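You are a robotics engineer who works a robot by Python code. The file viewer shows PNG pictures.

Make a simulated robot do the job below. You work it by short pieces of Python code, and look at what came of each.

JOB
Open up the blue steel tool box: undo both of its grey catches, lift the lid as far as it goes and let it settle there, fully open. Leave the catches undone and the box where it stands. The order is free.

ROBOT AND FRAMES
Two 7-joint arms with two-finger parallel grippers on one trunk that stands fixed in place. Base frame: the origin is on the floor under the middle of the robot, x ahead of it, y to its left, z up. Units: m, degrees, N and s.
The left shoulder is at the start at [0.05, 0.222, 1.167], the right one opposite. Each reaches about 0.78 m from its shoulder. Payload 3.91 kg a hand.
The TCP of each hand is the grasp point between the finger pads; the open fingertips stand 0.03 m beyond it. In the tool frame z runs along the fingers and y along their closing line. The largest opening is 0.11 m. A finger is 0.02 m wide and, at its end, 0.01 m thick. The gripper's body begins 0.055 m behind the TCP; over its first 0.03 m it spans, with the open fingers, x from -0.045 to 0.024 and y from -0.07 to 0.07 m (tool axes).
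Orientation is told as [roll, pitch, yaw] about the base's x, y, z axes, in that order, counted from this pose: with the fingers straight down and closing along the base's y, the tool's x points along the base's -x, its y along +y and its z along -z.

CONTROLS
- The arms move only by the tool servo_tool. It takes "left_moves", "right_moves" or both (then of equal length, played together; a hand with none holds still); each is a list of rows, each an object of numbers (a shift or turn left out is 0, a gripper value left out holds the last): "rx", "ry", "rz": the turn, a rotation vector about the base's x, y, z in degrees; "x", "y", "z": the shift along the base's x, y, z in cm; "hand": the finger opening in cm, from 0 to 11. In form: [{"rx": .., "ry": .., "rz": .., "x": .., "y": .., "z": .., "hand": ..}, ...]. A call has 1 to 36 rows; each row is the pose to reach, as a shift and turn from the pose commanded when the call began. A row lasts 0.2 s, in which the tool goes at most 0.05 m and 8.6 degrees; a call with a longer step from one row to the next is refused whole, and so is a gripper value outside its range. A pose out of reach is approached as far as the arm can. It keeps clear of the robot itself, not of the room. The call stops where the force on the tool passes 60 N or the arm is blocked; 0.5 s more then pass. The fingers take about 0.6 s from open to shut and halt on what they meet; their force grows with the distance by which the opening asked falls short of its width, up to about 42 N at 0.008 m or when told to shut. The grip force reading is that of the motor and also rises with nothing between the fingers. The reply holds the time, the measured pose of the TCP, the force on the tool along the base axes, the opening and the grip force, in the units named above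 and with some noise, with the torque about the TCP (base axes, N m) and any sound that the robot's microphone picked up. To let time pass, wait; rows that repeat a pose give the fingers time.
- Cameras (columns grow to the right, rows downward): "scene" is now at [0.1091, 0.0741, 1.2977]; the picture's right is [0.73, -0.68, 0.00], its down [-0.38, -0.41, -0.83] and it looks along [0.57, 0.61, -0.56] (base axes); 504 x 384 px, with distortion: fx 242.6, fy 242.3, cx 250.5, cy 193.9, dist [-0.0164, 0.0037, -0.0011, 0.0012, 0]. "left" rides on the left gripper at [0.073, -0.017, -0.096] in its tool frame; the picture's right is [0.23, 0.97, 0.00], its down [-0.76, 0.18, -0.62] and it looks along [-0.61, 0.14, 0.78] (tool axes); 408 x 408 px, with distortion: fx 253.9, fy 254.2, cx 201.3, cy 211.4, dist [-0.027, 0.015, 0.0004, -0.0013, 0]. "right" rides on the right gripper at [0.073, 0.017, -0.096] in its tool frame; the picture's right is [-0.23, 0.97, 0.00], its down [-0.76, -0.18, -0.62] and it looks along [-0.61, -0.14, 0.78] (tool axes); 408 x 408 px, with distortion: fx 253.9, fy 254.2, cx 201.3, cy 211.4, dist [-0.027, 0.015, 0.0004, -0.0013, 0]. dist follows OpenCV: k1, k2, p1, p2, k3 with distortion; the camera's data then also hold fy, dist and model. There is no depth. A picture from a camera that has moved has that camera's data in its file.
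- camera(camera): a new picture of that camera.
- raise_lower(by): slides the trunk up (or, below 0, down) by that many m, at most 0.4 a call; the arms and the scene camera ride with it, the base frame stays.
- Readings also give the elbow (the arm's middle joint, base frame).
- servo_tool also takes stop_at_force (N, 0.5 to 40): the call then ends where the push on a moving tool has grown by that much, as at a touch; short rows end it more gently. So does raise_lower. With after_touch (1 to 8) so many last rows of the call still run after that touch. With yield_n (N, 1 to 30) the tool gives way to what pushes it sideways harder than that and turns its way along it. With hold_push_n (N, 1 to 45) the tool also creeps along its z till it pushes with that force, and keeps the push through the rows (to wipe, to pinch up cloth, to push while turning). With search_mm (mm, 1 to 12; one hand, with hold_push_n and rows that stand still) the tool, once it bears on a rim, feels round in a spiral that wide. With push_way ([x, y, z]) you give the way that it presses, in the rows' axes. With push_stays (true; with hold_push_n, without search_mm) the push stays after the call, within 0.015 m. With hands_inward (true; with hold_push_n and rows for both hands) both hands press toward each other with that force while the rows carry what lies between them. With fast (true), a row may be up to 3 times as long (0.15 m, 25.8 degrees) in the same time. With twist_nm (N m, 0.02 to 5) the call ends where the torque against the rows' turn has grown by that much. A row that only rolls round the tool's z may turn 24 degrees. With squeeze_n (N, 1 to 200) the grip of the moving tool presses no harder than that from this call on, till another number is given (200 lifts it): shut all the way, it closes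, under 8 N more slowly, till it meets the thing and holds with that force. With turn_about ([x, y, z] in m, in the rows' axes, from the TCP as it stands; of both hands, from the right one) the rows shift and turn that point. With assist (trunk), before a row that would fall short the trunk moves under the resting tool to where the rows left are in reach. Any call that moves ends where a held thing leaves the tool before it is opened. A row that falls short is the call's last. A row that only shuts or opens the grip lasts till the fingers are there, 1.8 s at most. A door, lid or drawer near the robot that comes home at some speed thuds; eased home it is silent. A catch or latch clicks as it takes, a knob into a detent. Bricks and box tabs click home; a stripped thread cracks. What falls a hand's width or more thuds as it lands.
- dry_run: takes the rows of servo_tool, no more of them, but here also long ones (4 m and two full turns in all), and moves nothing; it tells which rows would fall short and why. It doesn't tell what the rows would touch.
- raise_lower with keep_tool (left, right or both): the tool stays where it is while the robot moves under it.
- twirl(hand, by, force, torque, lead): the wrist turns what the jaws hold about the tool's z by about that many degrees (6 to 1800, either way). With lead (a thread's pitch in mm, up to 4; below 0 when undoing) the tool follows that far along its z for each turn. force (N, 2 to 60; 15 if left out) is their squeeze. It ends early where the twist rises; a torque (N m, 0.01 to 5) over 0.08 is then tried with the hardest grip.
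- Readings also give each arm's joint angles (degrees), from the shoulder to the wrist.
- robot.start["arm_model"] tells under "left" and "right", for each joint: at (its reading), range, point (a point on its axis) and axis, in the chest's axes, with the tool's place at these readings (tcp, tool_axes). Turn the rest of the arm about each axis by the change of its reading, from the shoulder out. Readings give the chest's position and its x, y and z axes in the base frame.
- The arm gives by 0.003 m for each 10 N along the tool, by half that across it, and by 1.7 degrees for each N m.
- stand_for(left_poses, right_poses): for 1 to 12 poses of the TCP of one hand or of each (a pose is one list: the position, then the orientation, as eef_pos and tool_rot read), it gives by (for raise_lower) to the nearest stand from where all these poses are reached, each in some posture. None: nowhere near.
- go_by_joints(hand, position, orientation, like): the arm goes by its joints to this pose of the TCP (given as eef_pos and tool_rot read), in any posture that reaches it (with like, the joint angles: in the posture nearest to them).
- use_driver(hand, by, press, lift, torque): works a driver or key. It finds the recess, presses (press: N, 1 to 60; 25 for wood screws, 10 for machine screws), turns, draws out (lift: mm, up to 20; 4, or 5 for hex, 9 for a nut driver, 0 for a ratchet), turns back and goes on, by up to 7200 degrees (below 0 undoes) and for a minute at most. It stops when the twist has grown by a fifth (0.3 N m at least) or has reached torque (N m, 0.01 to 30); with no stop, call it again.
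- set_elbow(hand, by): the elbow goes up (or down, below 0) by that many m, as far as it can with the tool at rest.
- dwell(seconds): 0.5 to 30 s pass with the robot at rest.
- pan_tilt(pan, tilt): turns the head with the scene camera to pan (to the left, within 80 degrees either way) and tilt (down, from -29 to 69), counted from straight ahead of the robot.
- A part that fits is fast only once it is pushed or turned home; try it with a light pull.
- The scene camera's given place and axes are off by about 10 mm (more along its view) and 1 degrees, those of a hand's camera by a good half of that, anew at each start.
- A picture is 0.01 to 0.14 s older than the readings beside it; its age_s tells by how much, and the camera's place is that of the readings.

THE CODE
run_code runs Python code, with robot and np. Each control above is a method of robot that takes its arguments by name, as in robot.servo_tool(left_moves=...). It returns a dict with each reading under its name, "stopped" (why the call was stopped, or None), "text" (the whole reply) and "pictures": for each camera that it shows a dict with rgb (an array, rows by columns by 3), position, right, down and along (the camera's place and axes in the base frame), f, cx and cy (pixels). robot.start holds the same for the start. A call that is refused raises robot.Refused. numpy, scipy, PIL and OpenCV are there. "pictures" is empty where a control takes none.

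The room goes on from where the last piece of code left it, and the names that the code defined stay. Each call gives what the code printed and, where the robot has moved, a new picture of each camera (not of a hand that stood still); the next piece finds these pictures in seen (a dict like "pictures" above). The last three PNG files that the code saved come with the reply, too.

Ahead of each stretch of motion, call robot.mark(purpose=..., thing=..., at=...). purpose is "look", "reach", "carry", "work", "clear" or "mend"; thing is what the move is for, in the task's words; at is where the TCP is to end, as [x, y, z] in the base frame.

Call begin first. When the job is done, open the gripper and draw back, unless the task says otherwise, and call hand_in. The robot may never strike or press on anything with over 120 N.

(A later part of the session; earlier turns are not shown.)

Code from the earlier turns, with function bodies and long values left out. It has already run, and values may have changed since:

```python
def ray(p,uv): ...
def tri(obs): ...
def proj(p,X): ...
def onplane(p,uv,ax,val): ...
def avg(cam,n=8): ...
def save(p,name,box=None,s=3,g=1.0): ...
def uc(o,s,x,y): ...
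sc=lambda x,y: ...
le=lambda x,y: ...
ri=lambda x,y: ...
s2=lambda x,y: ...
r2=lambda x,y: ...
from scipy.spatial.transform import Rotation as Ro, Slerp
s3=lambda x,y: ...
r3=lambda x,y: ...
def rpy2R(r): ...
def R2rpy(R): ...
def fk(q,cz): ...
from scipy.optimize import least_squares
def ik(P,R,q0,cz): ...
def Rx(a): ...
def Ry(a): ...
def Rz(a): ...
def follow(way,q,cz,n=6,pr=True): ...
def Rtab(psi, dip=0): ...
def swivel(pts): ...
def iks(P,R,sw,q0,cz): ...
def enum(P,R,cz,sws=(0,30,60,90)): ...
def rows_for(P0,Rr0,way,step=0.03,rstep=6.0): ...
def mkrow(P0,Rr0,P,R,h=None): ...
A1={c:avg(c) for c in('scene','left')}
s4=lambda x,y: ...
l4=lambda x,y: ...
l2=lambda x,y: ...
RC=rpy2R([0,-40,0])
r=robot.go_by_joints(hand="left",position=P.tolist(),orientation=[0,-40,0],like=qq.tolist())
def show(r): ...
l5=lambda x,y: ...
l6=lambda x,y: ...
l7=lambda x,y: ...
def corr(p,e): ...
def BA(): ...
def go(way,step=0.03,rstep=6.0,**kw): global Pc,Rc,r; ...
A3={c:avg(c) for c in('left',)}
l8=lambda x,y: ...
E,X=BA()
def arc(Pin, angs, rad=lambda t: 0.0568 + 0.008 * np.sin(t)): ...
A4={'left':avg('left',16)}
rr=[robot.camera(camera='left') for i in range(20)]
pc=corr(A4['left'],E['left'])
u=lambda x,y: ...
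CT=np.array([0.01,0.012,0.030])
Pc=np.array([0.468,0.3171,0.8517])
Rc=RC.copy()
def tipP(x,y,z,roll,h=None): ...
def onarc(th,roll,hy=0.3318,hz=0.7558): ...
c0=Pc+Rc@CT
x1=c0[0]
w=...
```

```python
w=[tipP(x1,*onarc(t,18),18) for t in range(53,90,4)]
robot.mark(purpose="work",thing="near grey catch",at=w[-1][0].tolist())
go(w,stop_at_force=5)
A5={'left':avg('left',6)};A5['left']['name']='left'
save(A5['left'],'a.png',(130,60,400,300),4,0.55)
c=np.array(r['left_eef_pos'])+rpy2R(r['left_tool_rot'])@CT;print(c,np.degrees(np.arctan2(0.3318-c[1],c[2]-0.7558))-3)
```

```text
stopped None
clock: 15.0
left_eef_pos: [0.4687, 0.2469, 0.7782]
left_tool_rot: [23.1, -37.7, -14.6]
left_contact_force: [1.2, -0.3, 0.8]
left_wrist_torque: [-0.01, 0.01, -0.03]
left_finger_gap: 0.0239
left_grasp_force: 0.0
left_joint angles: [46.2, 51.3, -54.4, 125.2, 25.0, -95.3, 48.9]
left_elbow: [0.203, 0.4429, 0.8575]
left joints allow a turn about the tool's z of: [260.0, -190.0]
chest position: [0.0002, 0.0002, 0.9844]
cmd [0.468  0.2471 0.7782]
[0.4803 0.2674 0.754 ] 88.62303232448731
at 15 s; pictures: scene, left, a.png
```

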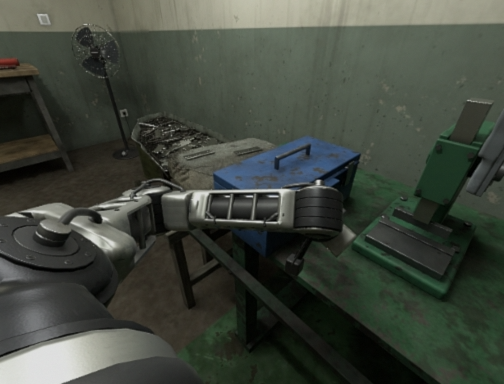

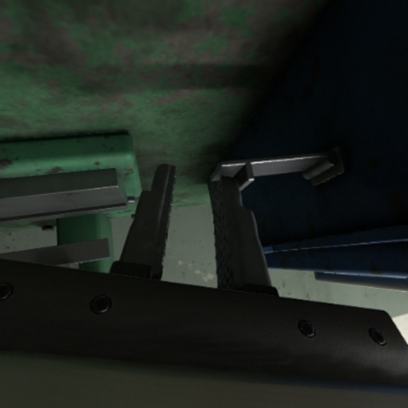

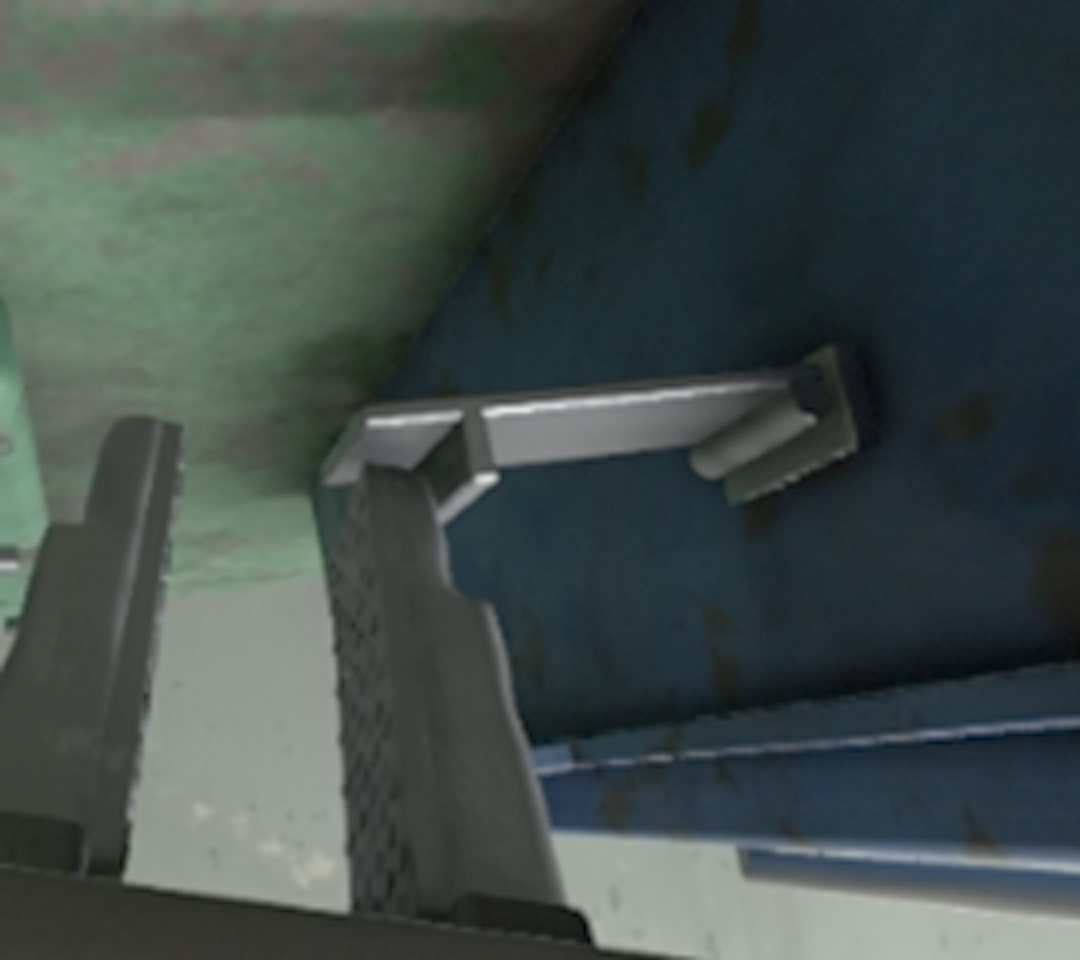

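```python
from scipy.interpolate import PchipInterpolator, CubicSpline
from scipy.spatial.transform import RotationSpline
def smooth(keys,step=0.028,rstep=6.0):
    """flowing path from the commanded pose through keys [(P,R,hand)], eased at both ends"""
    Ps=np.array([Pc]+[k[0] for k in keys]);Rs=Ro.from_matrix([Rc]+[k[1] for k in keys])
    d=np.maximum(np.linalg.norm(np.diff(Ps,axis=0),axis=1)/step,np.degrees((Rs[1:]*Rs[:-1].inv()).magnitude())/rstep)
    t=np.r_[0,np.cumsum(d)];n=int(np.ceil(t[-1]))+2
    wts=np.ones(n);wts[0]=wts[-1]=0.35
    if n>4: wts[1]=wts[-2]=0.7
    ts=np.cumsum(wts)/wts.sum()*t[-1];ts[-1]=t[-1]
    f=PchipInterpolator(t,Ps);g=Slerp(t,Rs)
    return [(f(s),g(s).as_matrix(),keys[min(len(keys)-1,np.searchsorted(t,s)-1)][2]) for s in ts]
w=smooth([tipP(0.481,0.264,0.782,18),tipP(0.53,0.275,0.825,18),tipP(0.62,0.305,0.845,18),tipP(0.695,0.326,0.843,18),tipP(0.719,0.3308,0.828,18)])
d=robot.dry_run(left_moves=rows_for(Pc,Rc,w+[tipP(0.719,*onarc(t,ro),ro) for t,ro in((10,18),(50,12),(88,10))],0.05,8.5));print(len(w),d['text'])
if 'fall short' not in d['text'] or 'no row' in d['text'].lower():
    robot.mark(purpose="reach",thing="far grey catch",at=w[-1][0].tolist())
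    go(w,step=0.05,rstep=8.5)
    A6={'left':avg('left',10)};A6['left']['name']='left'
    save(A6['left'],'a.png',(190,110,290,210),10,0.5)
```

```text
13 every row is in reach
stopped None
clock: 18.0
left_eef_pos: [0.7076, 0.3097, 0.8528]
left_tool_rot: [23.1, -37.7, -14.7]
left_contact_force: [-0.4, 0.4, 0.0]
left_wrist_torque: [0.0, 0.03, -0.03]
left_finger_gap: 0.0239
left_grasp_force: 0.0
left_joint angles: [73.9, 26.5, -51.3, 55.2, 32.1, -72.1, 13.1]
left_elbow: [0.3159, 0.3407, 0.9221]
left joints allow a turn about the tool's z of: [200.0, -200.0]
chest position: [0.0002, 0.0002, 0.9841]
cmd [0.7074 0.3103 0.8523]
at 18 s; pictures: scene, left, a.png
```

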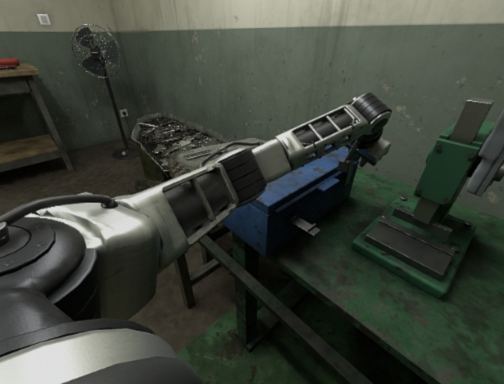

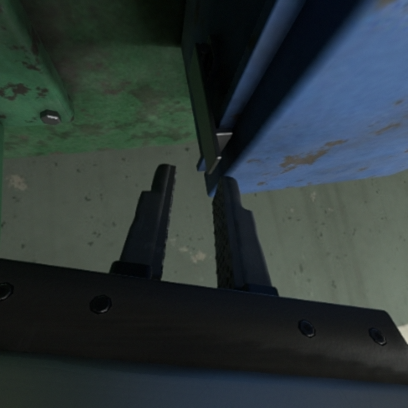

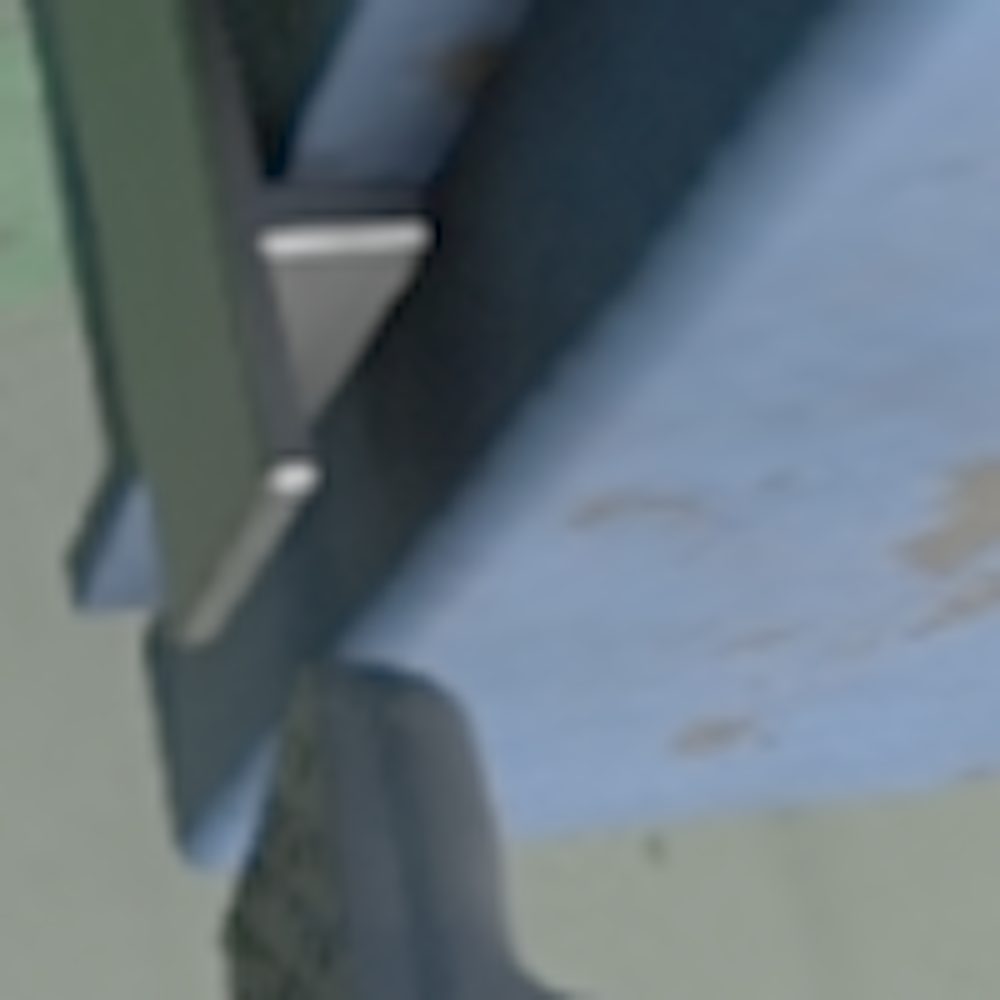

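```python
pc=corr(A6['left'],E['left']);u=lambda x,y:uc((190,110),10,x,y)
# fit the far catch's place with the near catch's shape
shape={(318,468):[0,0.0,0],(268,470):[0,-0.0028,0],(192,645):[0.026,-0.0014,0],(258,232):[0,0,-0.0137],(435,222):[0,0.0096,-0.0137]}
s=least_squares(lambda v:np.concatenate([proj(pc,v+np.array(o))[0]-u(*k) for k,o in shape.items()]),[0.707,0.33,0.822]);print(s.x,s.fun.round(1))
for x in(0.703,0.707,0.711): print(x,onplane(pc,u(318,468),0,x))
print('pad',onplane(pc,u(305,662),0,0.7185))
print('lid',[onplane(pc,u(*k),2,0.8215) for k in((850,0),(560,400),(195,865))])
print(tri([(pc,u(293,468)),(corr(A1['scene'],E['scene']),s4(818,155)[1])]))
```

```text
[0.7083 0.3299 0.8225] [-0.4  0.3 -0.5  0.6 -0.3 -0.8  1.  -0.   0.2 -0.3]
0.703 [0.703  0.3284 0.8244]
0.707 [0.707  0.3297 0.8229]
0.711 [0.711  0.3311 0.8213]
pad [0.7185 0.3307 0.8297]
lid [array([0.6674, 0.3409, 0.8215]), array([0.7042, 0.3425, 0.8215]), array([0.8044, 0.344 , 0.8215])]
(array([0.7081, 0.3293, 0.8229]), [0.0008, 0.0008])
at 18 s; pictures: none, as the robot has not moved
```

```python
C=lambda o:(corr(o[0],E[o[0]['name']]),o[1])
for n,o in dict(baseL=[s3(848,722),r3(590,120)],ramL=[s3(1059,486),r3(657,848)],headL=[s3(1003,542),r3(632,660)],headLlow=[s3(968,637),r3(530,455)]).items(): print(n,*tri([C(a) for a in o]))
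for th,ro in((10,18),(30,14),(50,9),(70,5),(88,4)):
    P,R,_=tipP(0.72,*onarc(th,ro,0.3333,0.757),ro)
    print(th,[ (P+R@v).round(3) for v in([-0.045,-0.07,-0.085],[-0.03,-0.07,-0.115],[0.073,-0.04,-0.105])])
```

```text
baseL [0.5812 0.2152 0.6917] [0.0018, 0.0018]
ramL [0.6537 0.1367 1.023 ] [0.0018, 0.0018]
headL [0.6463 0.154  0.9538] [0.0012, 0.0012]
headLlow [0.6434 0.1498 0.8376] [0.0009, 0.0009]
10 [array([0.688, 0.204, 0.906]), array([0.657, 0.2  , 0.918]), array([0.585, 0.251, 0.857])]
30 [array([0.688, 0.191, 0.907]), array([0.657, 0.188, 0.92 ]), array([0.585, 0.235, 0.856])]
50 [array([0.688, 0.183, 0.904]), array([0.657, 0.181, 0.917]), array([0.585, 0.222, 0.849])]
70 [array([0.688, 0.18 , 0.892]), array([0.657, 0.179, 0.905]), array([0.585, 0.215, 0.834])]
88 [array([0.688, 0.178, 0.874]), array([0.657, 0.177, 0.887]), array([0.585, 0.213, 0.815])]
at 18 s; pictures: none, as the robot has not moved
```

```python
x2=0.7195;c0=np.array([x2,0.3306,0.8235])
w=[tipP(x2,c0[1]+0.001,c0[2]+0.0005,18),tipP(x2,c0[1]+0.001,c0[2]-0.003,18)]
w+=[tipP(x2,c0[1]+a/1000,c0[2]+b/1000,18) for a,b in((-1,-3.6),(-3,-4.6),(-5.5,-6.8))]
for t in range(9,90,4):
    ro=np.interp(t,[10,30,50,70,88],[18,14,9,5,4]);y,z=onarc(t,ro,0.3333,0.757)
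    ex=np.interp(t,[55,85],[0,0.0012]);w.append(tipP(x2,y-ex*np.sin(np.radians(t)),z+ex*np.cos(np.radians(t)),ro))
robot.mark(purpose="work",thing="far grey catch",at=w[-1][0].tolist())
go(w,stop_at_force=18)
A7={'left':avg('left',6)};A7['left']['name']='left'
save(A7['left'],'a.png',(130,60,400,300),4,0.55)
```

```text
stopped None
clock: 23.7
left_eef_pos: [0.706, 0.2532, 0.7817]
left_tool_rot: [5.4, -39.9, -3.3]
left_contact_force: [0.3, 0.3, -0.7]
left_wrist_torque: [-0.01, -0.03, 0.05]
left_finger_gap: 0.0239
left_grasp_force: 0.1
left_joint angles: [66.4, 23.1, -48.6, 54.8, 36.0, -64.4, 21.1]
left_elbow: [0.3099, 0.3275, 0.8854]
left joints allow a turn about the tool's z of: [210.0, -200.0]
chest position: [0.0002, 0.0002, 0.9847]
cmd [0.7079 0.2536 0.7836]
at 24 s; pictures: scene, left, a.png
```

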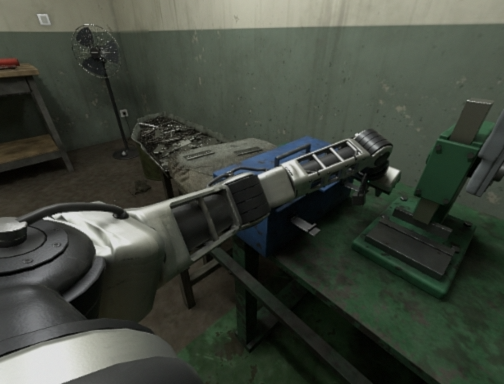

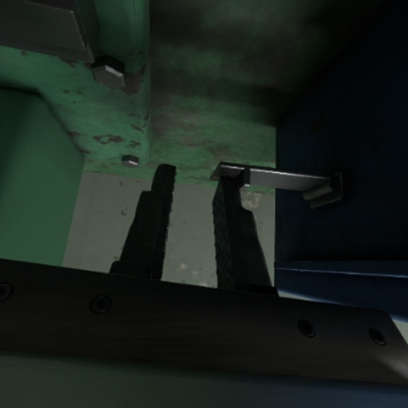

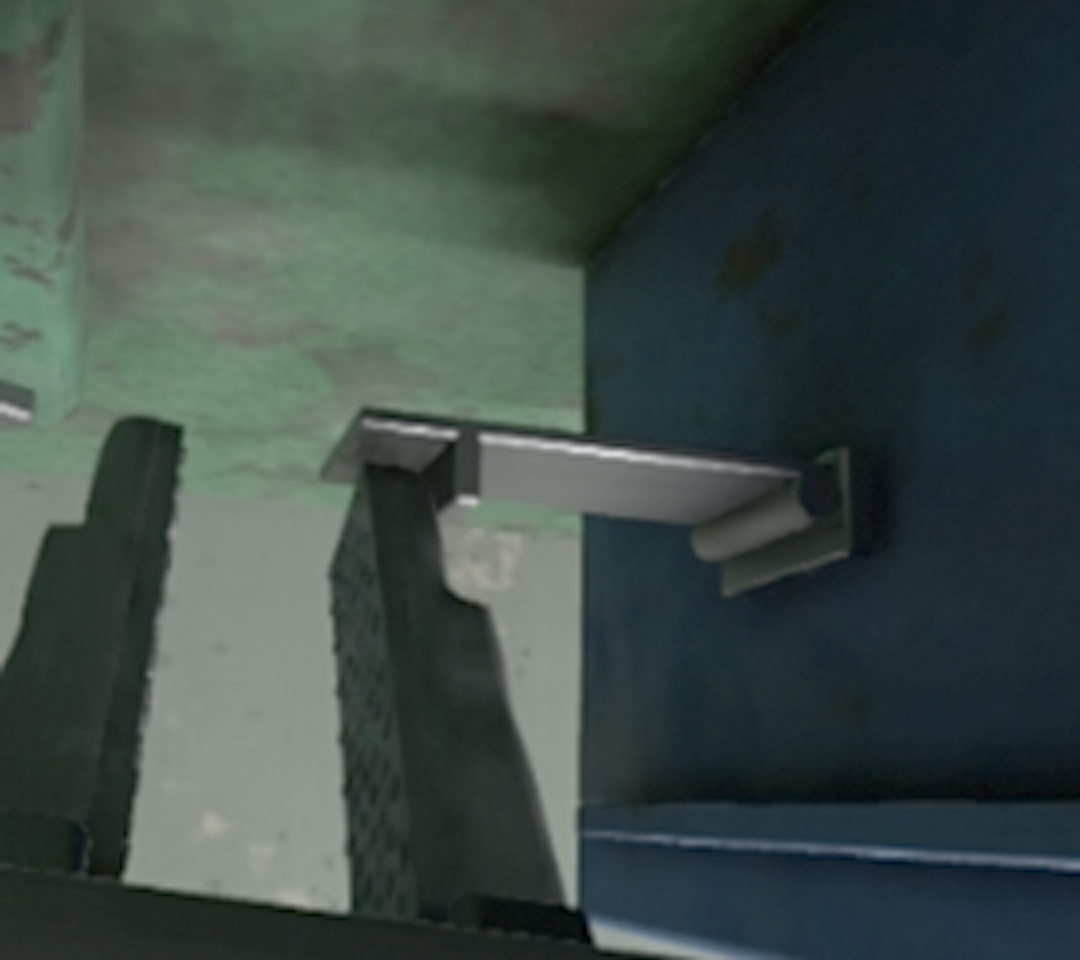

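```python
HL=np.array([0,0.541,0.800]);GT=np.array([0,0,0.018])
def lidpose(a,h=None,out=0.0,HL_=None,rg=None):
    Hh=HL if HL_ is None else HL_
    rho=np.interp(a,[0,110,125],[72,0,-12]);tilt=np.interp(a,[0,100],[32,48])
    rG=np.interp(a,[0,50],[0.226,0.222])+out
    R=Rx(rho)@rpy2R([0,-tilt,0])
    G0=np.array([0.588,0.541-rG,0.8015])
    G=Hh+Rx(-a)@(G0-Hh)
    return (G-R@GT,R,h)
def boxpts(lo,hi,n=4): return np.array(np.meshgrid(*[np.linspace(a,b,n) for a,b in zip(lo,hi)])).reshape(3,-1).T
parts=dict(fing=(boxpts([-.01,-.024,-.055],[.01,.024,.0]),0),body=(boxpts([-.045,-.07,-.115],[.024,.07,-.055],6),0),cam=(np.array([[0.081,-0.019,-0.106]]),0.025),wrist=(np.array([[0,0,-.14],[0,0,-.19]]),0.05))
obst=dict(box=([.4,.34,.66],[.8,.541,.823]),c1=([.467,.265,.748],[.495,.34,.765]),c2=([.708,.266,.748],[.735,.34,.765]),pbase=([.575,.02,.66],[.82,.218,.715]),phead=([.64,.03,.7],[.8,.156,1.025]))
def clear(P,R):
    o=[]
    for pn,(pts,rad) in parts.items():
        W=P+pts@R.T
        for on,(lo,hi) in obst.items(): o.append((round(float(np.linalg.norm(np.maximum(0,np.maximum(np.array(lo)-W,W-np.array(hi))),axis=1).min()-rad),3),pn,on))
    return sorted(o)[:2]
def tipT(x,y,z,roll,tilt):
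    R=Rx(roll)@rpy2R([0,-tilt,0]);return (np.array([x,y,z])-R@CT,R,None)
wa=smooth([tipT(0.712,0.267,0.778,4,40),tipT(0.665,0.277,0.80,16,39),tipT(0.615,0.287,0.806,42,35),lidpose(0,out=0.026)])
for P,R,h in wa: print(P,clear(P,R))
wl=[lidpose(a) for a in range(0,121,10)]
q=np.array(r['left_joint angles'])
for P,R,h in wl: print(P,clear(P,R),round(np.linalg.norm(P-R[:,2]*0.19-[0.05,0.222,0.985]),3))
print(len(wa),robot.dry_run(left_moves=[mkrow(Pc,Rc,*k) for k in wa+wl])['text'])
```

```text
[0.7058 0.2532 0.7939] [(0.019, 'body', 'box'), (0.019, 'body', 'phead')]
[0.6987 0.253  0.8083] [(0.018, 'body', 'phead'), (0.026, 'body', 'box')]
[0.6764 0.2553 0.8201] [(0.009, 'body', 'phead'), (0.042, 'body', 'box')]
[0.654  0.2573 0.8252] [(0.009, 'body', 'phead'), (0.053, 'body', 'box')]
[0.6405 0.2575 0.8249] [(0.009, 'body', 'phead'), (0.055, 'wrist', 'phead')]
[0.629  0.2575 0.824 ] [(0.011, 'body', 'phead'), (0.058, 'wrist', 'phead')]
[0.6193 0.2576 0.8229] [(0.017, 'body', 'phead'), (0.06, 'fing', 'box')]
[0.611  0.2577 0.8215] [(0.024, 'body', 'phead'), (0.06, 'fing', 'box')]
[0.6038 0.2579 0.82  ] [(0.031, 'body', 'phead'), (0.061, 'cam', 'c1')]
[0.5973 0.2593 0.8181] [(0.037, 'body', 'phead'), (0.058, 'cam', 'c1')]
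[0.5913 0.2619 0.8158] [(0.042, 'body', 'phead'), (0.053, 'cam', 'c1')]
[0.586  0.2654 0.813 ] [(0.047, 'cam', 'c1'), (0.048, 'body', 'phead')]
[0.5817 0.2696 0.8098] [(0.04, 'cam', 'c1'), (0.054, 'body', 'pbase')]
[0.5794 0.2728 0.8074] [(0.035, 'cam', 'c1'), (0.047, 'body', 'pbase')]
[0.5785 0.2745 0.8062] [(0.032, 'cam', 'c1'), (0.043, 'body', 'pbase')]
[0.5785 0.3005 0.8062] [(0.018, 'cam', 'c1'), (0.027, 'fing', 'box')] 0.453
[0.578  0.3058 0.8468] [(0.035, 'fing', 'box'), (0.049, 'body', 'c1')] 0.433
[0.5776 0.3181 0.8858] [(0.049, 'fing', 'box'), (0.069, 'cam', 'box')] 0.42
[0.5772 0.3367 0.9219] [(0.077, 'fing', 'box'), (0.09, 'cam', 'box')] 0.415
[0.5768 0.3612 0.9542] [(0.11, 'fing', 'box'), (0.111, 'body', 'box')] 0.417
[0.5764 0.3907 0.9817] [(0.137, 'body', 'box'), (0.139, 'fing', 'box')] 0.426
[0.576  0.424  1.0043] [(0.163, 'fing', 'box'), (0.165, 'body', 'box')] 0.441
[0.5757 0.4607 1.0209] [(0.181, 'fing', 'box'), (0.184, 'cam', 'box')] 0.462
[0.5753 0.4996 1.0309] [(0.193, 'fing', 'box'), (0.194, 'cam', 'box')] 0.487
[0.575  0.5397 1.0341] [(0.196, 'cam', 'box'), (0.199, 'fing', 'box')] 0.514
[0.5746 0.5797 1.0303] [(0.192, 'cam', 'box'), (0.198, 'fing', 'box')] 0.542
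[0.5746 0.6183 1.0201] [(0.191, 'cam', 'box'), (0.197, 'fing', 'box')] 0.575
[0.5746 0.655  1.0034] [(0.191, 'cam', 'box'), (0.198, 'fing', 'box')] 0.609
15 left hand would fall short: row 28 (row 28: the arm is stretched; short by 0.027 m and 5.0 degrees; no clear posture reaches the last pose from here; it does with the tool turned by [14.0, -19.0, 19.0] degrees about the base axes; with assist the robot looks for a place from which the rows are in reach)
at 24 s; pictures: scene
```

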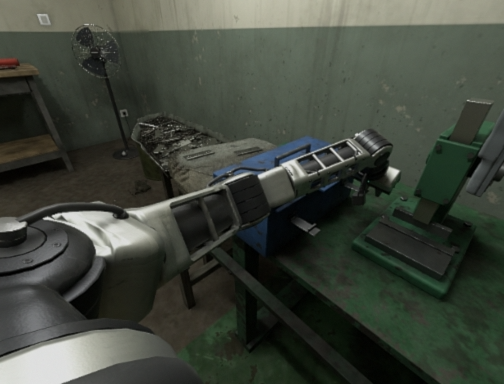

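```python
wa=smooth([tipT(0.712,0.268,0.778,4,40),tipT(0.665,0.282,0.80,8,39),tipT(0.618,0.29,0.806,26,36),lidpose(0,out=0.026)],rstep=6.5)
print([clear(P,R)[0] for P,R,h in wa])
robot.mark(purpose="reach",thing="lift tab of the lid",at=lidpose(0)[0].tolist())
go(wa,step=0.05,rstep=8.5)
A8={'left':avg('left',6)};A8['left']['name']='left'
save(A8['left'],'a.png',(110,60,330,280),4.5,0.55)
pc=corr(A8['left'],E['left'])
for n in('tab1','tab2'): print((proj(pc,X[n])[0]-[110,60]+.5)*4.5,(proj(pc,X[n]-[0,0,0.005])[0]-[110,60]+.5)*4.5)
```

```text
[(0.019, 'body', 'box'), (0.02, 'body', 'phead'), (0.024, 'body', 'phead'), (0.027, 'body', 'phead'), (0.025, 'body', 'phead'), (0.028, 'body', 'phead'), (0.033, 'body', 'phead'), (0.037, 'body', 'phead'), (0.042, 'body', 'phead'), (0.046, 'body', 'phead'), (0.05, 'body', 'phead'), (0.047, 'cam', 'c1'), (0.04, 'cam', 'c1'), (0.035, 'cam', 'c1'), (0.032, 'cam', 'c1')]
stopped None
clock: 27.1
left_eef_pos: [0.5777, 0.275, 0.8056]
left_tool_rot: [74.7, -9.6, -30.7]
left_contact_force: [0.4, -0.3, -0.2]
left_wrist_torque: [0.01, 0.0, 0.0]
left_finger_gap: 0.0239
left_grasp_force: 0.1
left_joint angles: [68.9, 28.8, -84.0, 85.1, 0.4, -110.4, 22.1]
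left_elbow: [0.3042, 0.3481, 0.8909]
left joints allow a turn about the tool's z of: [230.0, -190.0]
chest position: [0.0002, 0.0001, 0.9844]
cmd [0.5785 0.2745 0.8062]
[524.8084 389.385 ] [484.9332 368.5302]
[401.796  621.6615] [375.5061 608.1987]
at 27 s; pictures: scene, left, a.png
```

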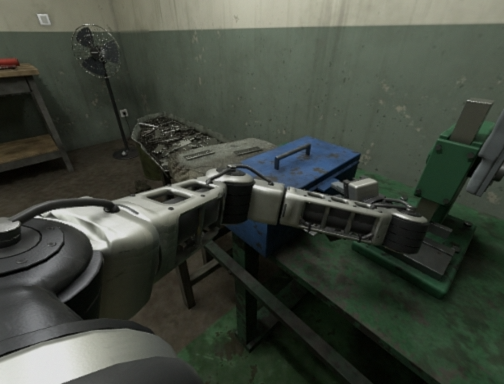

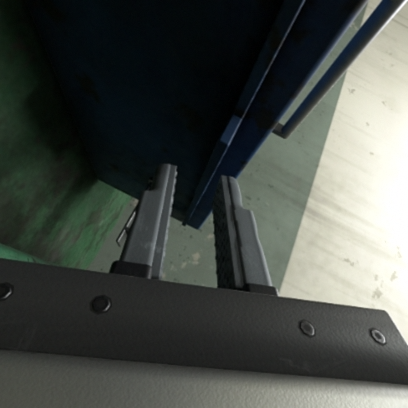

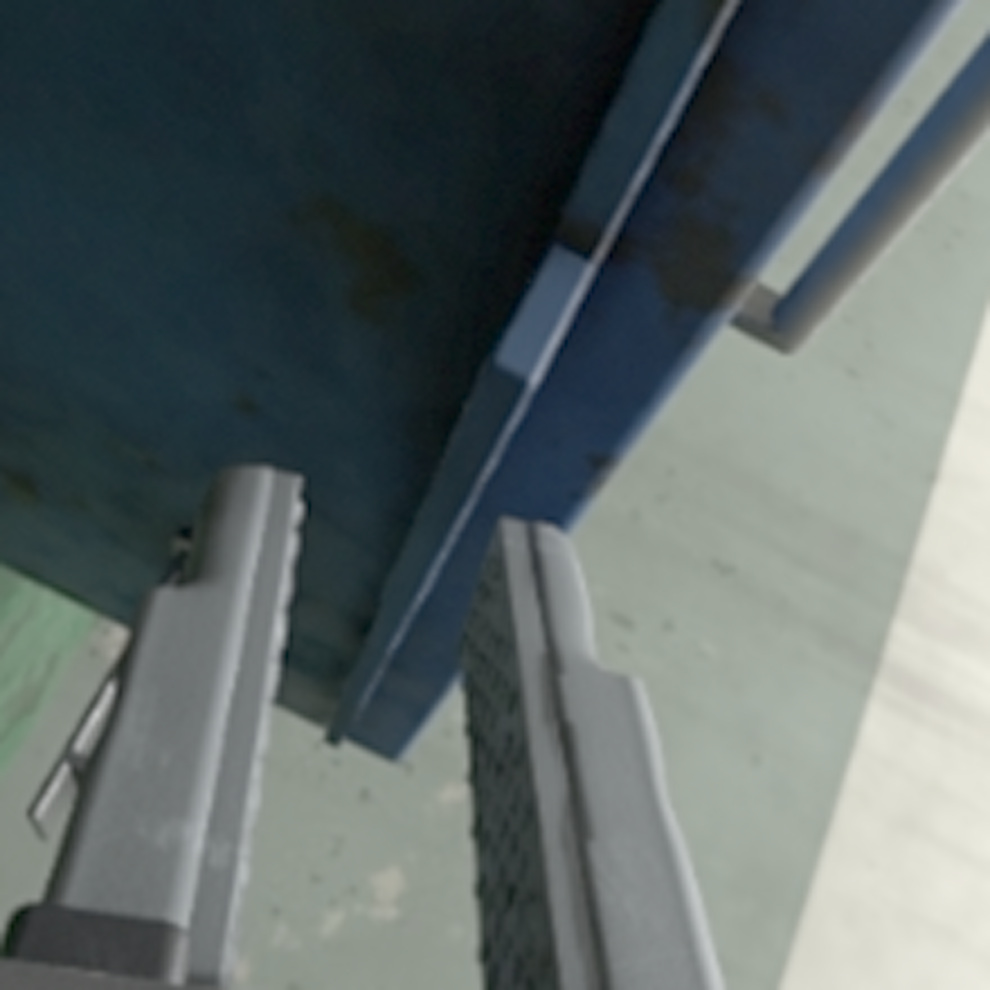

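```python
def lidpose(a,h=None,out=0.0):
    rho=np.interp(a,[0,110,125],[72,0,-12]);tilt=np.interp(a,[0,100],[32,48])
    rG=np.interp(a,[0,50],[0.226,0.223])+out
    R=Rx(rho)@rpy2R([0,-tilt,0])
    G0=np.array([0.588,0.541-rG,0.802+0.009*np.tan(np.radians(90-a-rho))])
    G=HL+Rx(-a)@(G0-HL)
    return (G-R@GT,R,h)
robot.mark(purpose="reach",thing="lift tab of the lid",at=lidpose(0)[0].tolist())
go([lidpose(0,None,0.019),lidpose(0,2.0,0.011),lidpose(0,1.4,0.004),lidpose(0,1.4)],stop_at_force=8)
if not r['stopped']:
    w=[lidpose(a) for a in (0.7,1.8,3.3,5.5,8.5,12,16,20,24,28,32,36,40,43,45)]
    robot.mark(purpose="work",thing="lid of the tool box",at=w[-1][0].tolist())
    go(w,step=0.05)
A9={c:avg(c,6) for c in('left','scene')}
for k in A9: A9[k]['name']=k
save(A9['left'],'a.png',(110,60,330,280),4.5,0.55)
save(A9['scene'],'b.png',(190,70,390,270),5,0.6)
pc=corr(A9['left'],E['left'])
for n in('tab1','tab2'): print((proj(pc,HL+Rx(-44.3)@(X[n]-HL))[0]-[110,60]+.5)*4.5)
```

```text
stopped None
clock: 28.6
left_eef_pos: [0.5774, 0.2987, 0.8088]
left_tool_rot: [74.5, -9.6, -30.6]
left_contact_force: [-0.1, 0.1, -0.9]
left_wrist_torque: [0.05, 0.01, -0.03]
left_finger_gap: 0.0137
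left_grasp_force: 0.0
left_joint angles: [68.8, 32.8, -83.2, 86.9, 0.5, -108.3, 21.4]
left_elbow: [0.2936, 0.3678, 0.8945]
left joints allow a turn about the tool's z of: [230.0, -190.0]
chest position: [0.0002, 0.0002, 0.9844]
cmd [0.5785 0.3005 0.8096]
stopped None
clock: 32.1
left_eef_pos: [0.5757, 0.3742, 0.9692]
left_tool_rot: [50.0, -28.0, -28.8]
left_contact_force: [1.1, -2.0, -0.2]
left_wrist_torque: [-0.01, 0.01, -0.03]
left_finger_gap: 0.0139
left_grasp_force: 0.6
left_joint angles: [79.1, 50.2, -57.3, 96.5, 29.7, -98.4, 10.4]
left_elbow: [0.2545, 0.4395, 0.9578]
left joints allow a turn about the tool's z of: [200.0, -230.0]
chest position: [0.0003, 0.0001, 0.9844]
cmd [0.5766 0.3754 0.9699]
[393.8732 625.0123]
[319.3287 729.62  ]
at 32 s; pictures: scene, left, a.png, b.png
```

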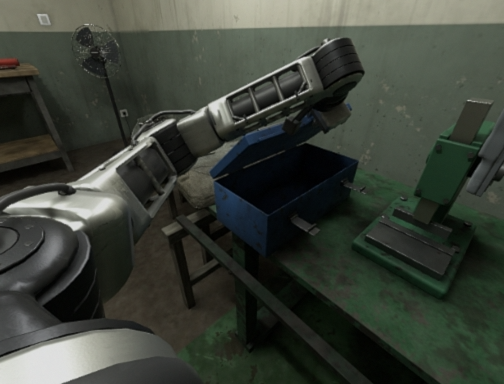

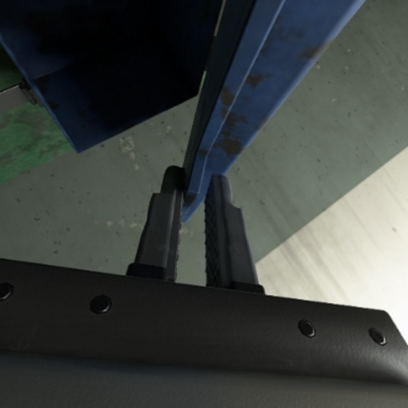

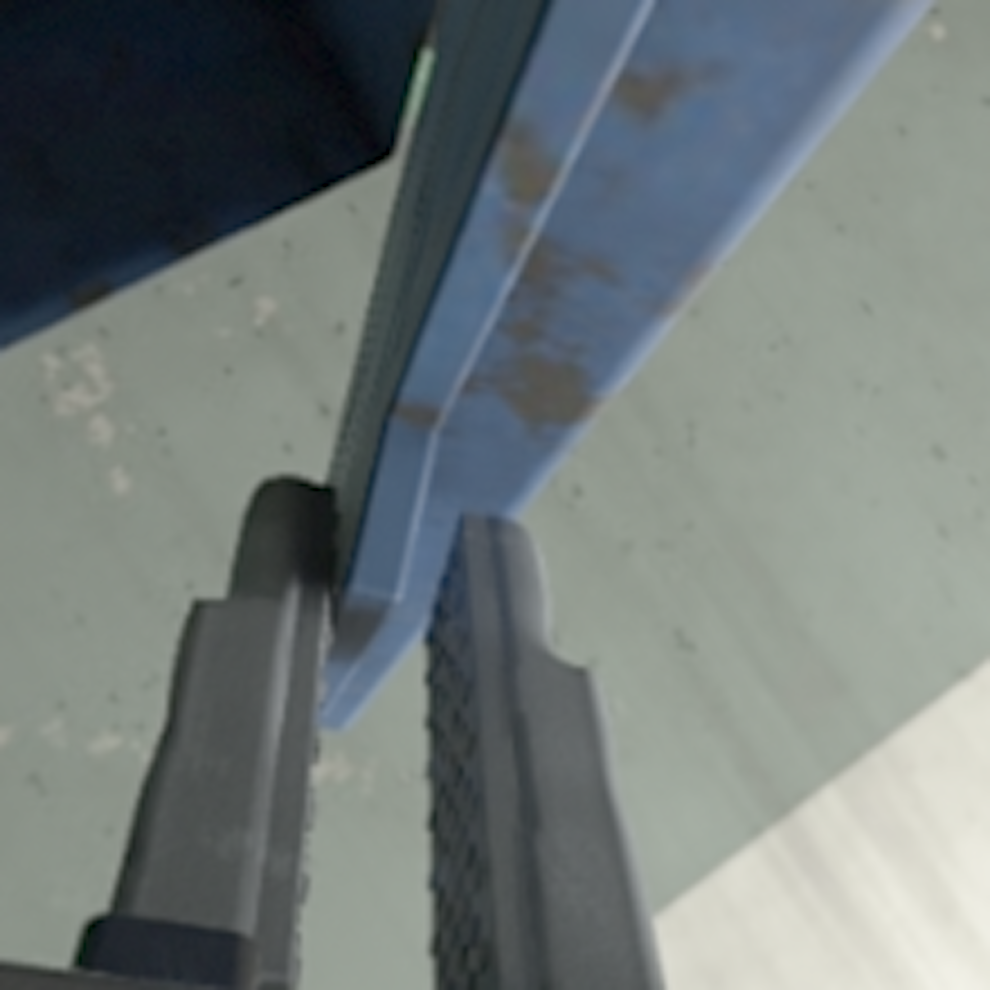

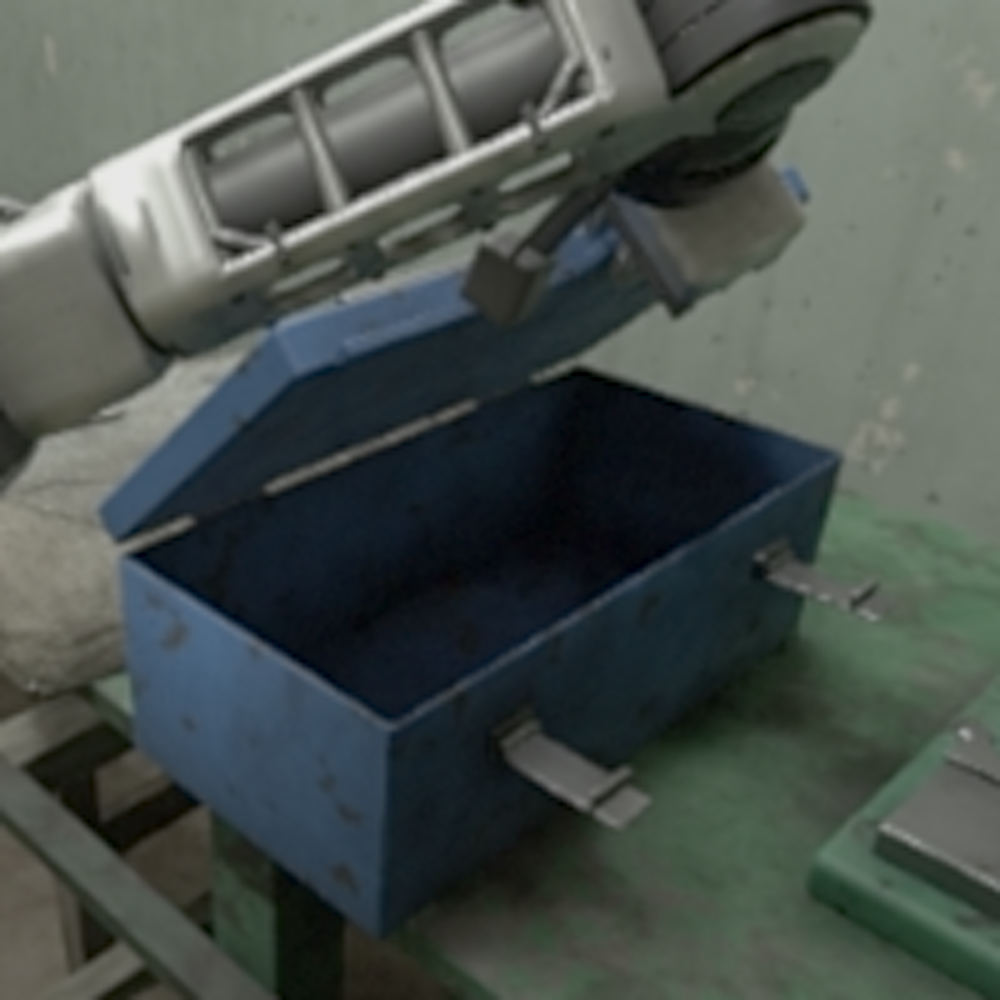

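```python
u=lambda x,y:uc((110,60),4.5,x,y)
p8=corr(A8['left'],E['left']);p9=corr(A9['left'],E['left'])
for xx in (0.5645,0.5656,0.567):
    a0=[onplane(p8,u(*k),0,xx) for k in((532,380),(494,360),(592,262),(556,243))]
    a1=[onplane(p9,u(*k),0,xx) for k in((403,597),(346,593),(438,430),(392,415))]
    print(xx,np.array(a0)[:,1:].ravel(),np.array(a1)[:,1:].ravel(),[round(float(np.linalg.norm((a-HL)[1:])),4) for a in a0+a1])
ps=corr(A9['scene'],E['scene']);us=lambda x,y:uc((190,70),5,x,y)
for k in((120,555),(390,725),(115,540),(100,512),(275,325),(297,373)): print(k,onplane(ps,us(*k),0,0.402))
print('lid far corner',onplane(p9,u(345,728),0,0.801))
```

```text
0.5645 [0.313  0.8042 0.313  0.7995 0.3319 0.8043 0.3319 0.7995] [0.3822 0.9608 0.3774 0.9574 0.3956 0.9478 0.3923 0.9439] [0.228, 0.228, 0.2091, 0.2091, 0.226, 0.227, 0.2073, 0.2069]
0.5656 [0.3138 0.8042 0.3138 0.7994 0.333  0.8043 0.333  0.7995] [0.3825 0.9607 0.3777 0.9573 0.3961 0.9475 0.3928 0.9436] [0.2272, 0.2272, 0.208, 0.208, 0.2257, 0.2267, 0.2068, 0.2064]
0.567 [0.3149 0.8043 0.3149 0.7994 0.3343 0.8043 0.3343 0.7995] [0.383  0.9605 0.3781 0.957  0.3967 0.9471 0.3933 0.9432] [0.2261, 0.2261, 0.2067, 0.2067, 0.2252, 0.2262, 0.2061, 0.2057]
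(120, 555) [0.402  0.5386 0.797 ]
(390, 725) [0.402  0.342  0.7986]
(115, 540) [0.402  0.5421 0.8046]
(100, 512) [0.402  0.554  0.8164]
(275, 325) [0.402  0.4135 0.9542]
(297, 373) [0.402  0.4008 0.9383]
lid far corner [0.801 0.416 0.954]
at 32 s; pictures: none, as the robot has not moved
```

```python
robot.mark(purpose="work",thing="lid of the tool box",at=lidpose(108)[0].tolist())
go([lidpose(a) for a in (47,50,54,58,62,66,70,74,78,81.5,84.5,86.5,88)],step=0.05)
if not r['stopped'] and np.linalg.norm(r['left_contact_force'])<4:
    go([lidpose(a) for a in np.arange(89,110.1,1.0)],stop_at_force=2.5)
def look():
    A={c:avg(c,6) for c in('left','scene')}
    for k in A: A[k]['name']=k
    save(A['left'],'a.png',(110,60,330,280),4.5,0.55)
    save(A['scene'],'b.png',(170,60,390,270),5,0.6);return A
A10=look()
G=np.array(r['left_eef_pos'])+rpy2R(r['left_tool_rot'])@GT-HL;print(np.degrees(np.arctan2(G[2],-G[1])),np.hypot(G[1],G[2]))
```

```text
stopped None
clock: 35.2
left_eef_pos: [0.5754, 0.5315, 1.0337]
left_tool_rot: [20.5, -44.2, -14.5]
left_contact_force: [-0.6, 0.3, 0.2]
left_wrist_torque: [-0.01, -0.02, -0.05]
left_finger_gap: 0.014
left_grasp_force: 0.2
left_joint angles: [84.3, 59.6, -39.7, 67.9, 57.2, -82.6, -10.7]
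left_elbow: [0.213, 0.4745, 0.9846]
left joints allow a turn about the tool's z of: [160.0, -240.0]
chest position: [0.0002, 0.0002, 0.9845]
cmd [0.575  0.5301 1.035 ]
stopped stopped in row 20 (left hand): the force on the tool changed by as much as was asked; the commanded pose now lies on the row's line, as far along as the tool got
clock: 39.7
left_eef_pos: [0.575, 0.6007, 1.0258]
left_tool_rot: [3.5, -47.7, -2.8]
left_contact_force: [-0.2, -0.6, 0.8]
left_wrist_torque: [-0.04, 0.01, -0.02]
left_finger_gap: 0.0141
left_grasp_force: 0.4
left_joint angles: [91.0, 56.2, -35.0, 41.7, 63.0, -80.0, -26.1]
left_elbow: [0.2252, 0.4641, 1.005]
left joints allow a turn about the tool's z of: [140.0, -200.0]
chest position: [0.0002, 0.0002, 0.9845]
stopped in row 20 (left hand): the force on the tool changed by as much as was asked; the commanded pose now lies on the row's line, as far along as the tool got
cmd [0.575  0.6007 1.0258]
105.71930599737888 0.22201148612083244
at 40 s; pictures: scene, left, a.png, b.png
```

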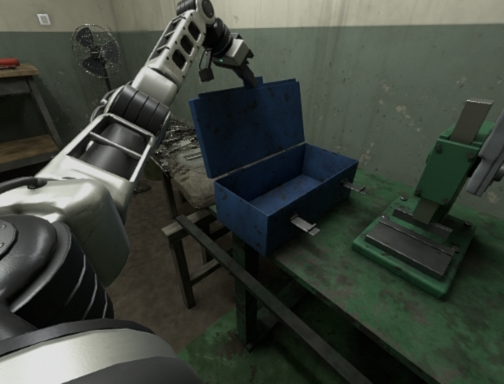

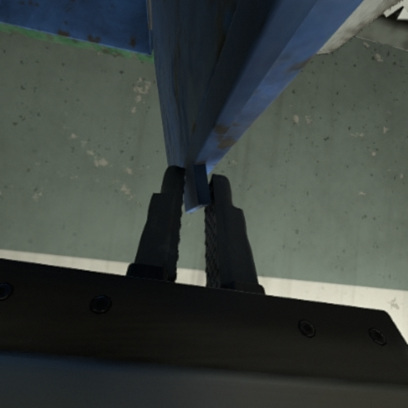

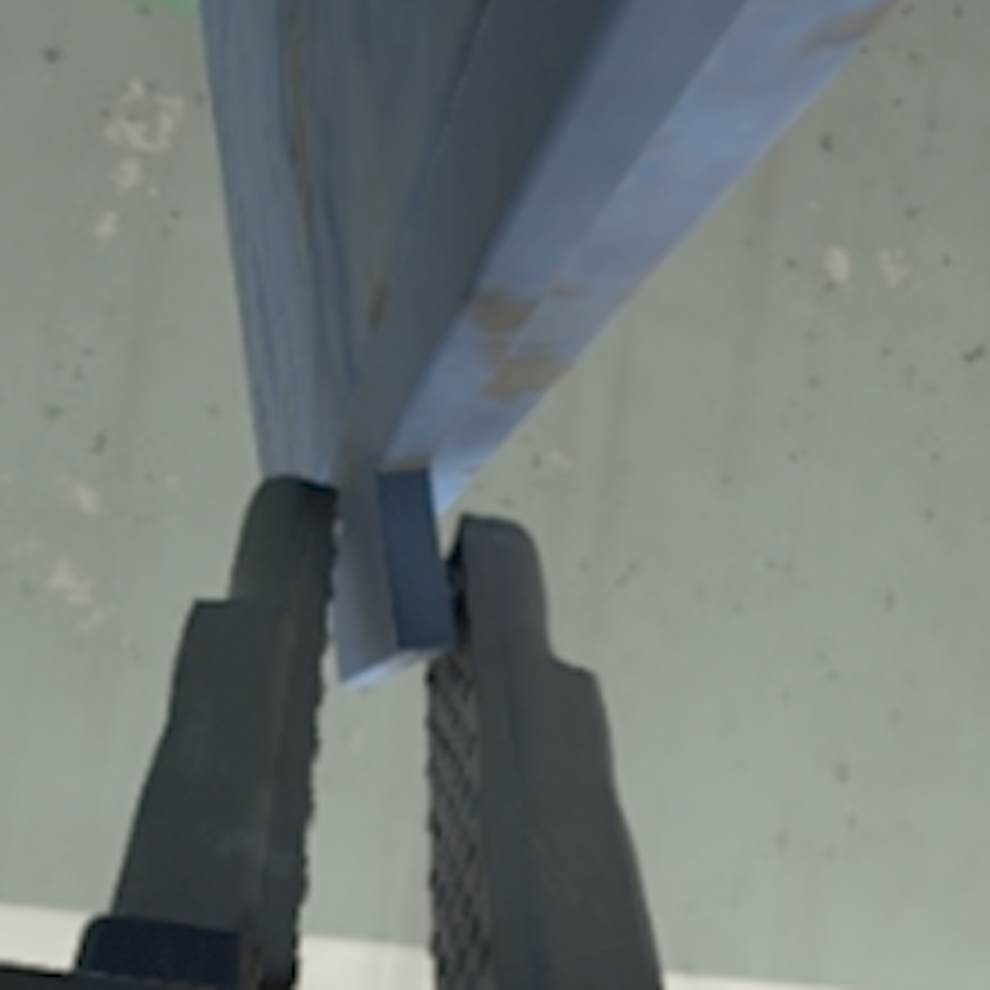

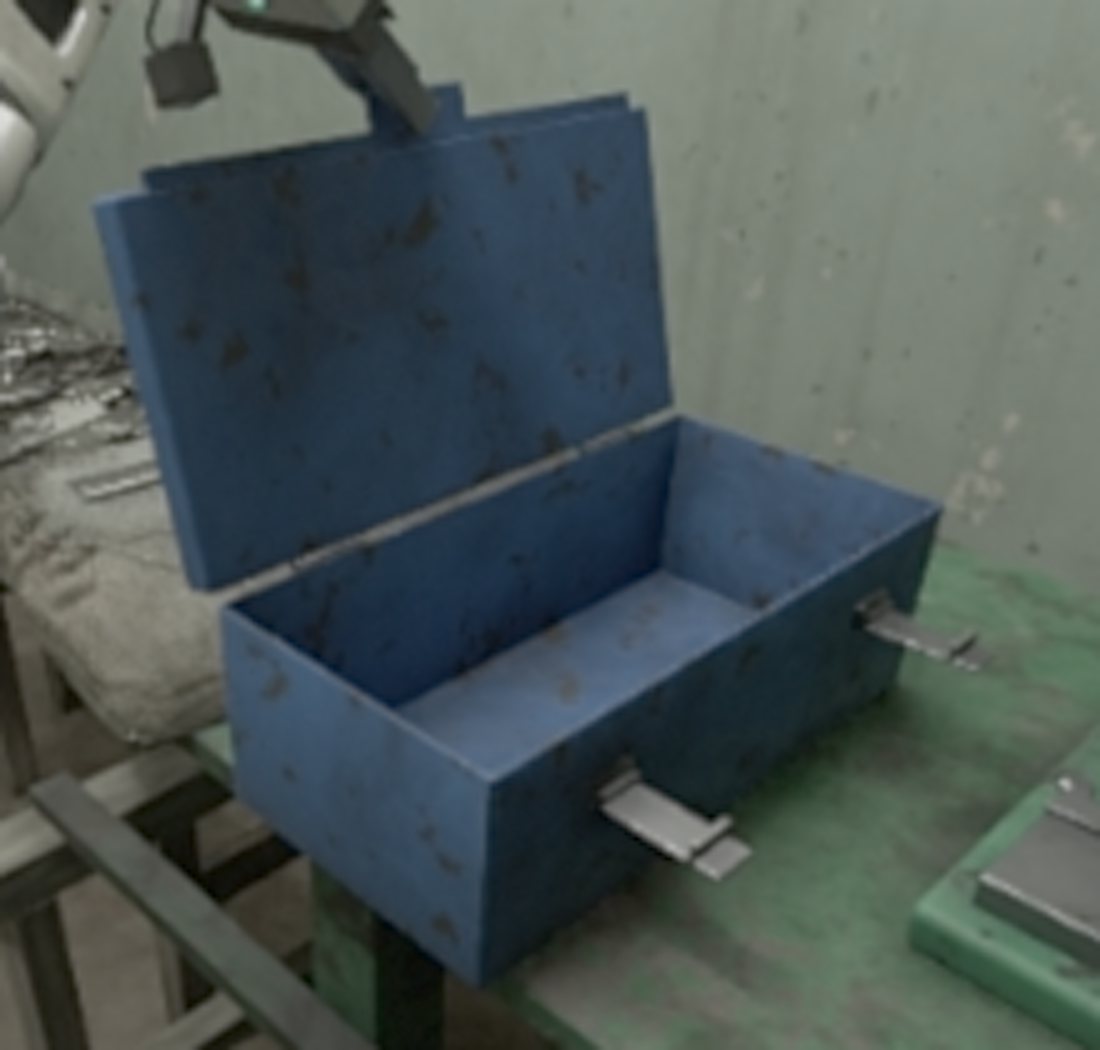

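```python
p=corr(A10['left'],E['left']);Pm,Rm=np.array(r['left_eef_pos']),rpy2R(r['left_tool_rot'])
for n,k in dict(top_out=(452,645),bot_out=(399,648),top_in=(431,468),bot_in=(378,472)).items():
    a=onplane(p,u(*k),0,0.565);print(n,a,Rm.T@(a-Pm))
ps=corr(A10['scene'],E['scene']);us=lambda x,y:uc((170,60),5,x,y)
a,b=onplane(ps,us(118,202),0,0.402),onplane(ps,us(212,590),0,0.402);print(a,b,np.degrees(np.arctan2((a-b)[2],-(a-b)[1])))
print('rim corner',onplane(ps,us(491,783),0,0.402))
print('handle',HL+Rx(-105)@(np.array([0.6,0.44,0.86])-HL))
```

```text
top_out [0.565  0.6059 1.0196] [ 0.0115  0.0049 -0.0031]
bot_out [0.565  0.6005 1.0206] [ 0.0106 -0.0005 -0.0039]
top_in [0.565  0.6014 1.0017] [ 0.0246 -0.0003  0.0088]
bot_in [0.565 0.596 1.003] [ 0.0234 -0.0057  0.0078]
[0.402  0.5949 0.9898] [0.402  0.5453 0.8033] 104.89316772321477
rim corner [0.402  0.3414 0.7947]
handle [0.6    0.6251 0.882 ]
at 40 s; pictures: none, as the robot has not moved
```

```python
P0_=Pc.copy()
w=[(P0_+[0,0,0.001],Rc,4)]+smooth([(P0_+[-0.02,0.002,0.035],Rc,8),(P0_+[-0.11,-0.04,0.10],Rc,11)])
robot.mark(purpose="clear",thing="lid of the tool box",at=w[-1][0].tolist())
go(w,step=0.05)
A11=look()
ps=corr(A11['scene'],E['scene'])
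d=np.abs(A11['scene']['rgb']-A10['scene']['rgb'])*4
save(dict(rgb=d),'a.png',(170,60,390,270),4)
```

```text
stopped None
clock: 42.1
left_eef_pos: [0.4639, 0.5627, 1.1262]
left_tool_rot: [3.2, -48.0, -2.3]
left_contact_force: [-0.9, 0.3, 0.8]
left_wrist_torque: [-0.03, 0.02, 0.0]
left_finger_gap: 0.1099
left_grasp_force: 0.0
left_joint angles: [95.2, 66.9, -30.1, 68.2, 66.5, -101.2, -11.2]
left_elbow: [0.1766, 0.4954, 1.0138]
left joints allow a turn about the tool's z of: [160.0, -190.0]
chest position: [0.0002, 0.0002, 0.9845]
cmd [0.465  0.5607 1.1258]
at 42 s; pictures: scene, left, b.png, a.png
```

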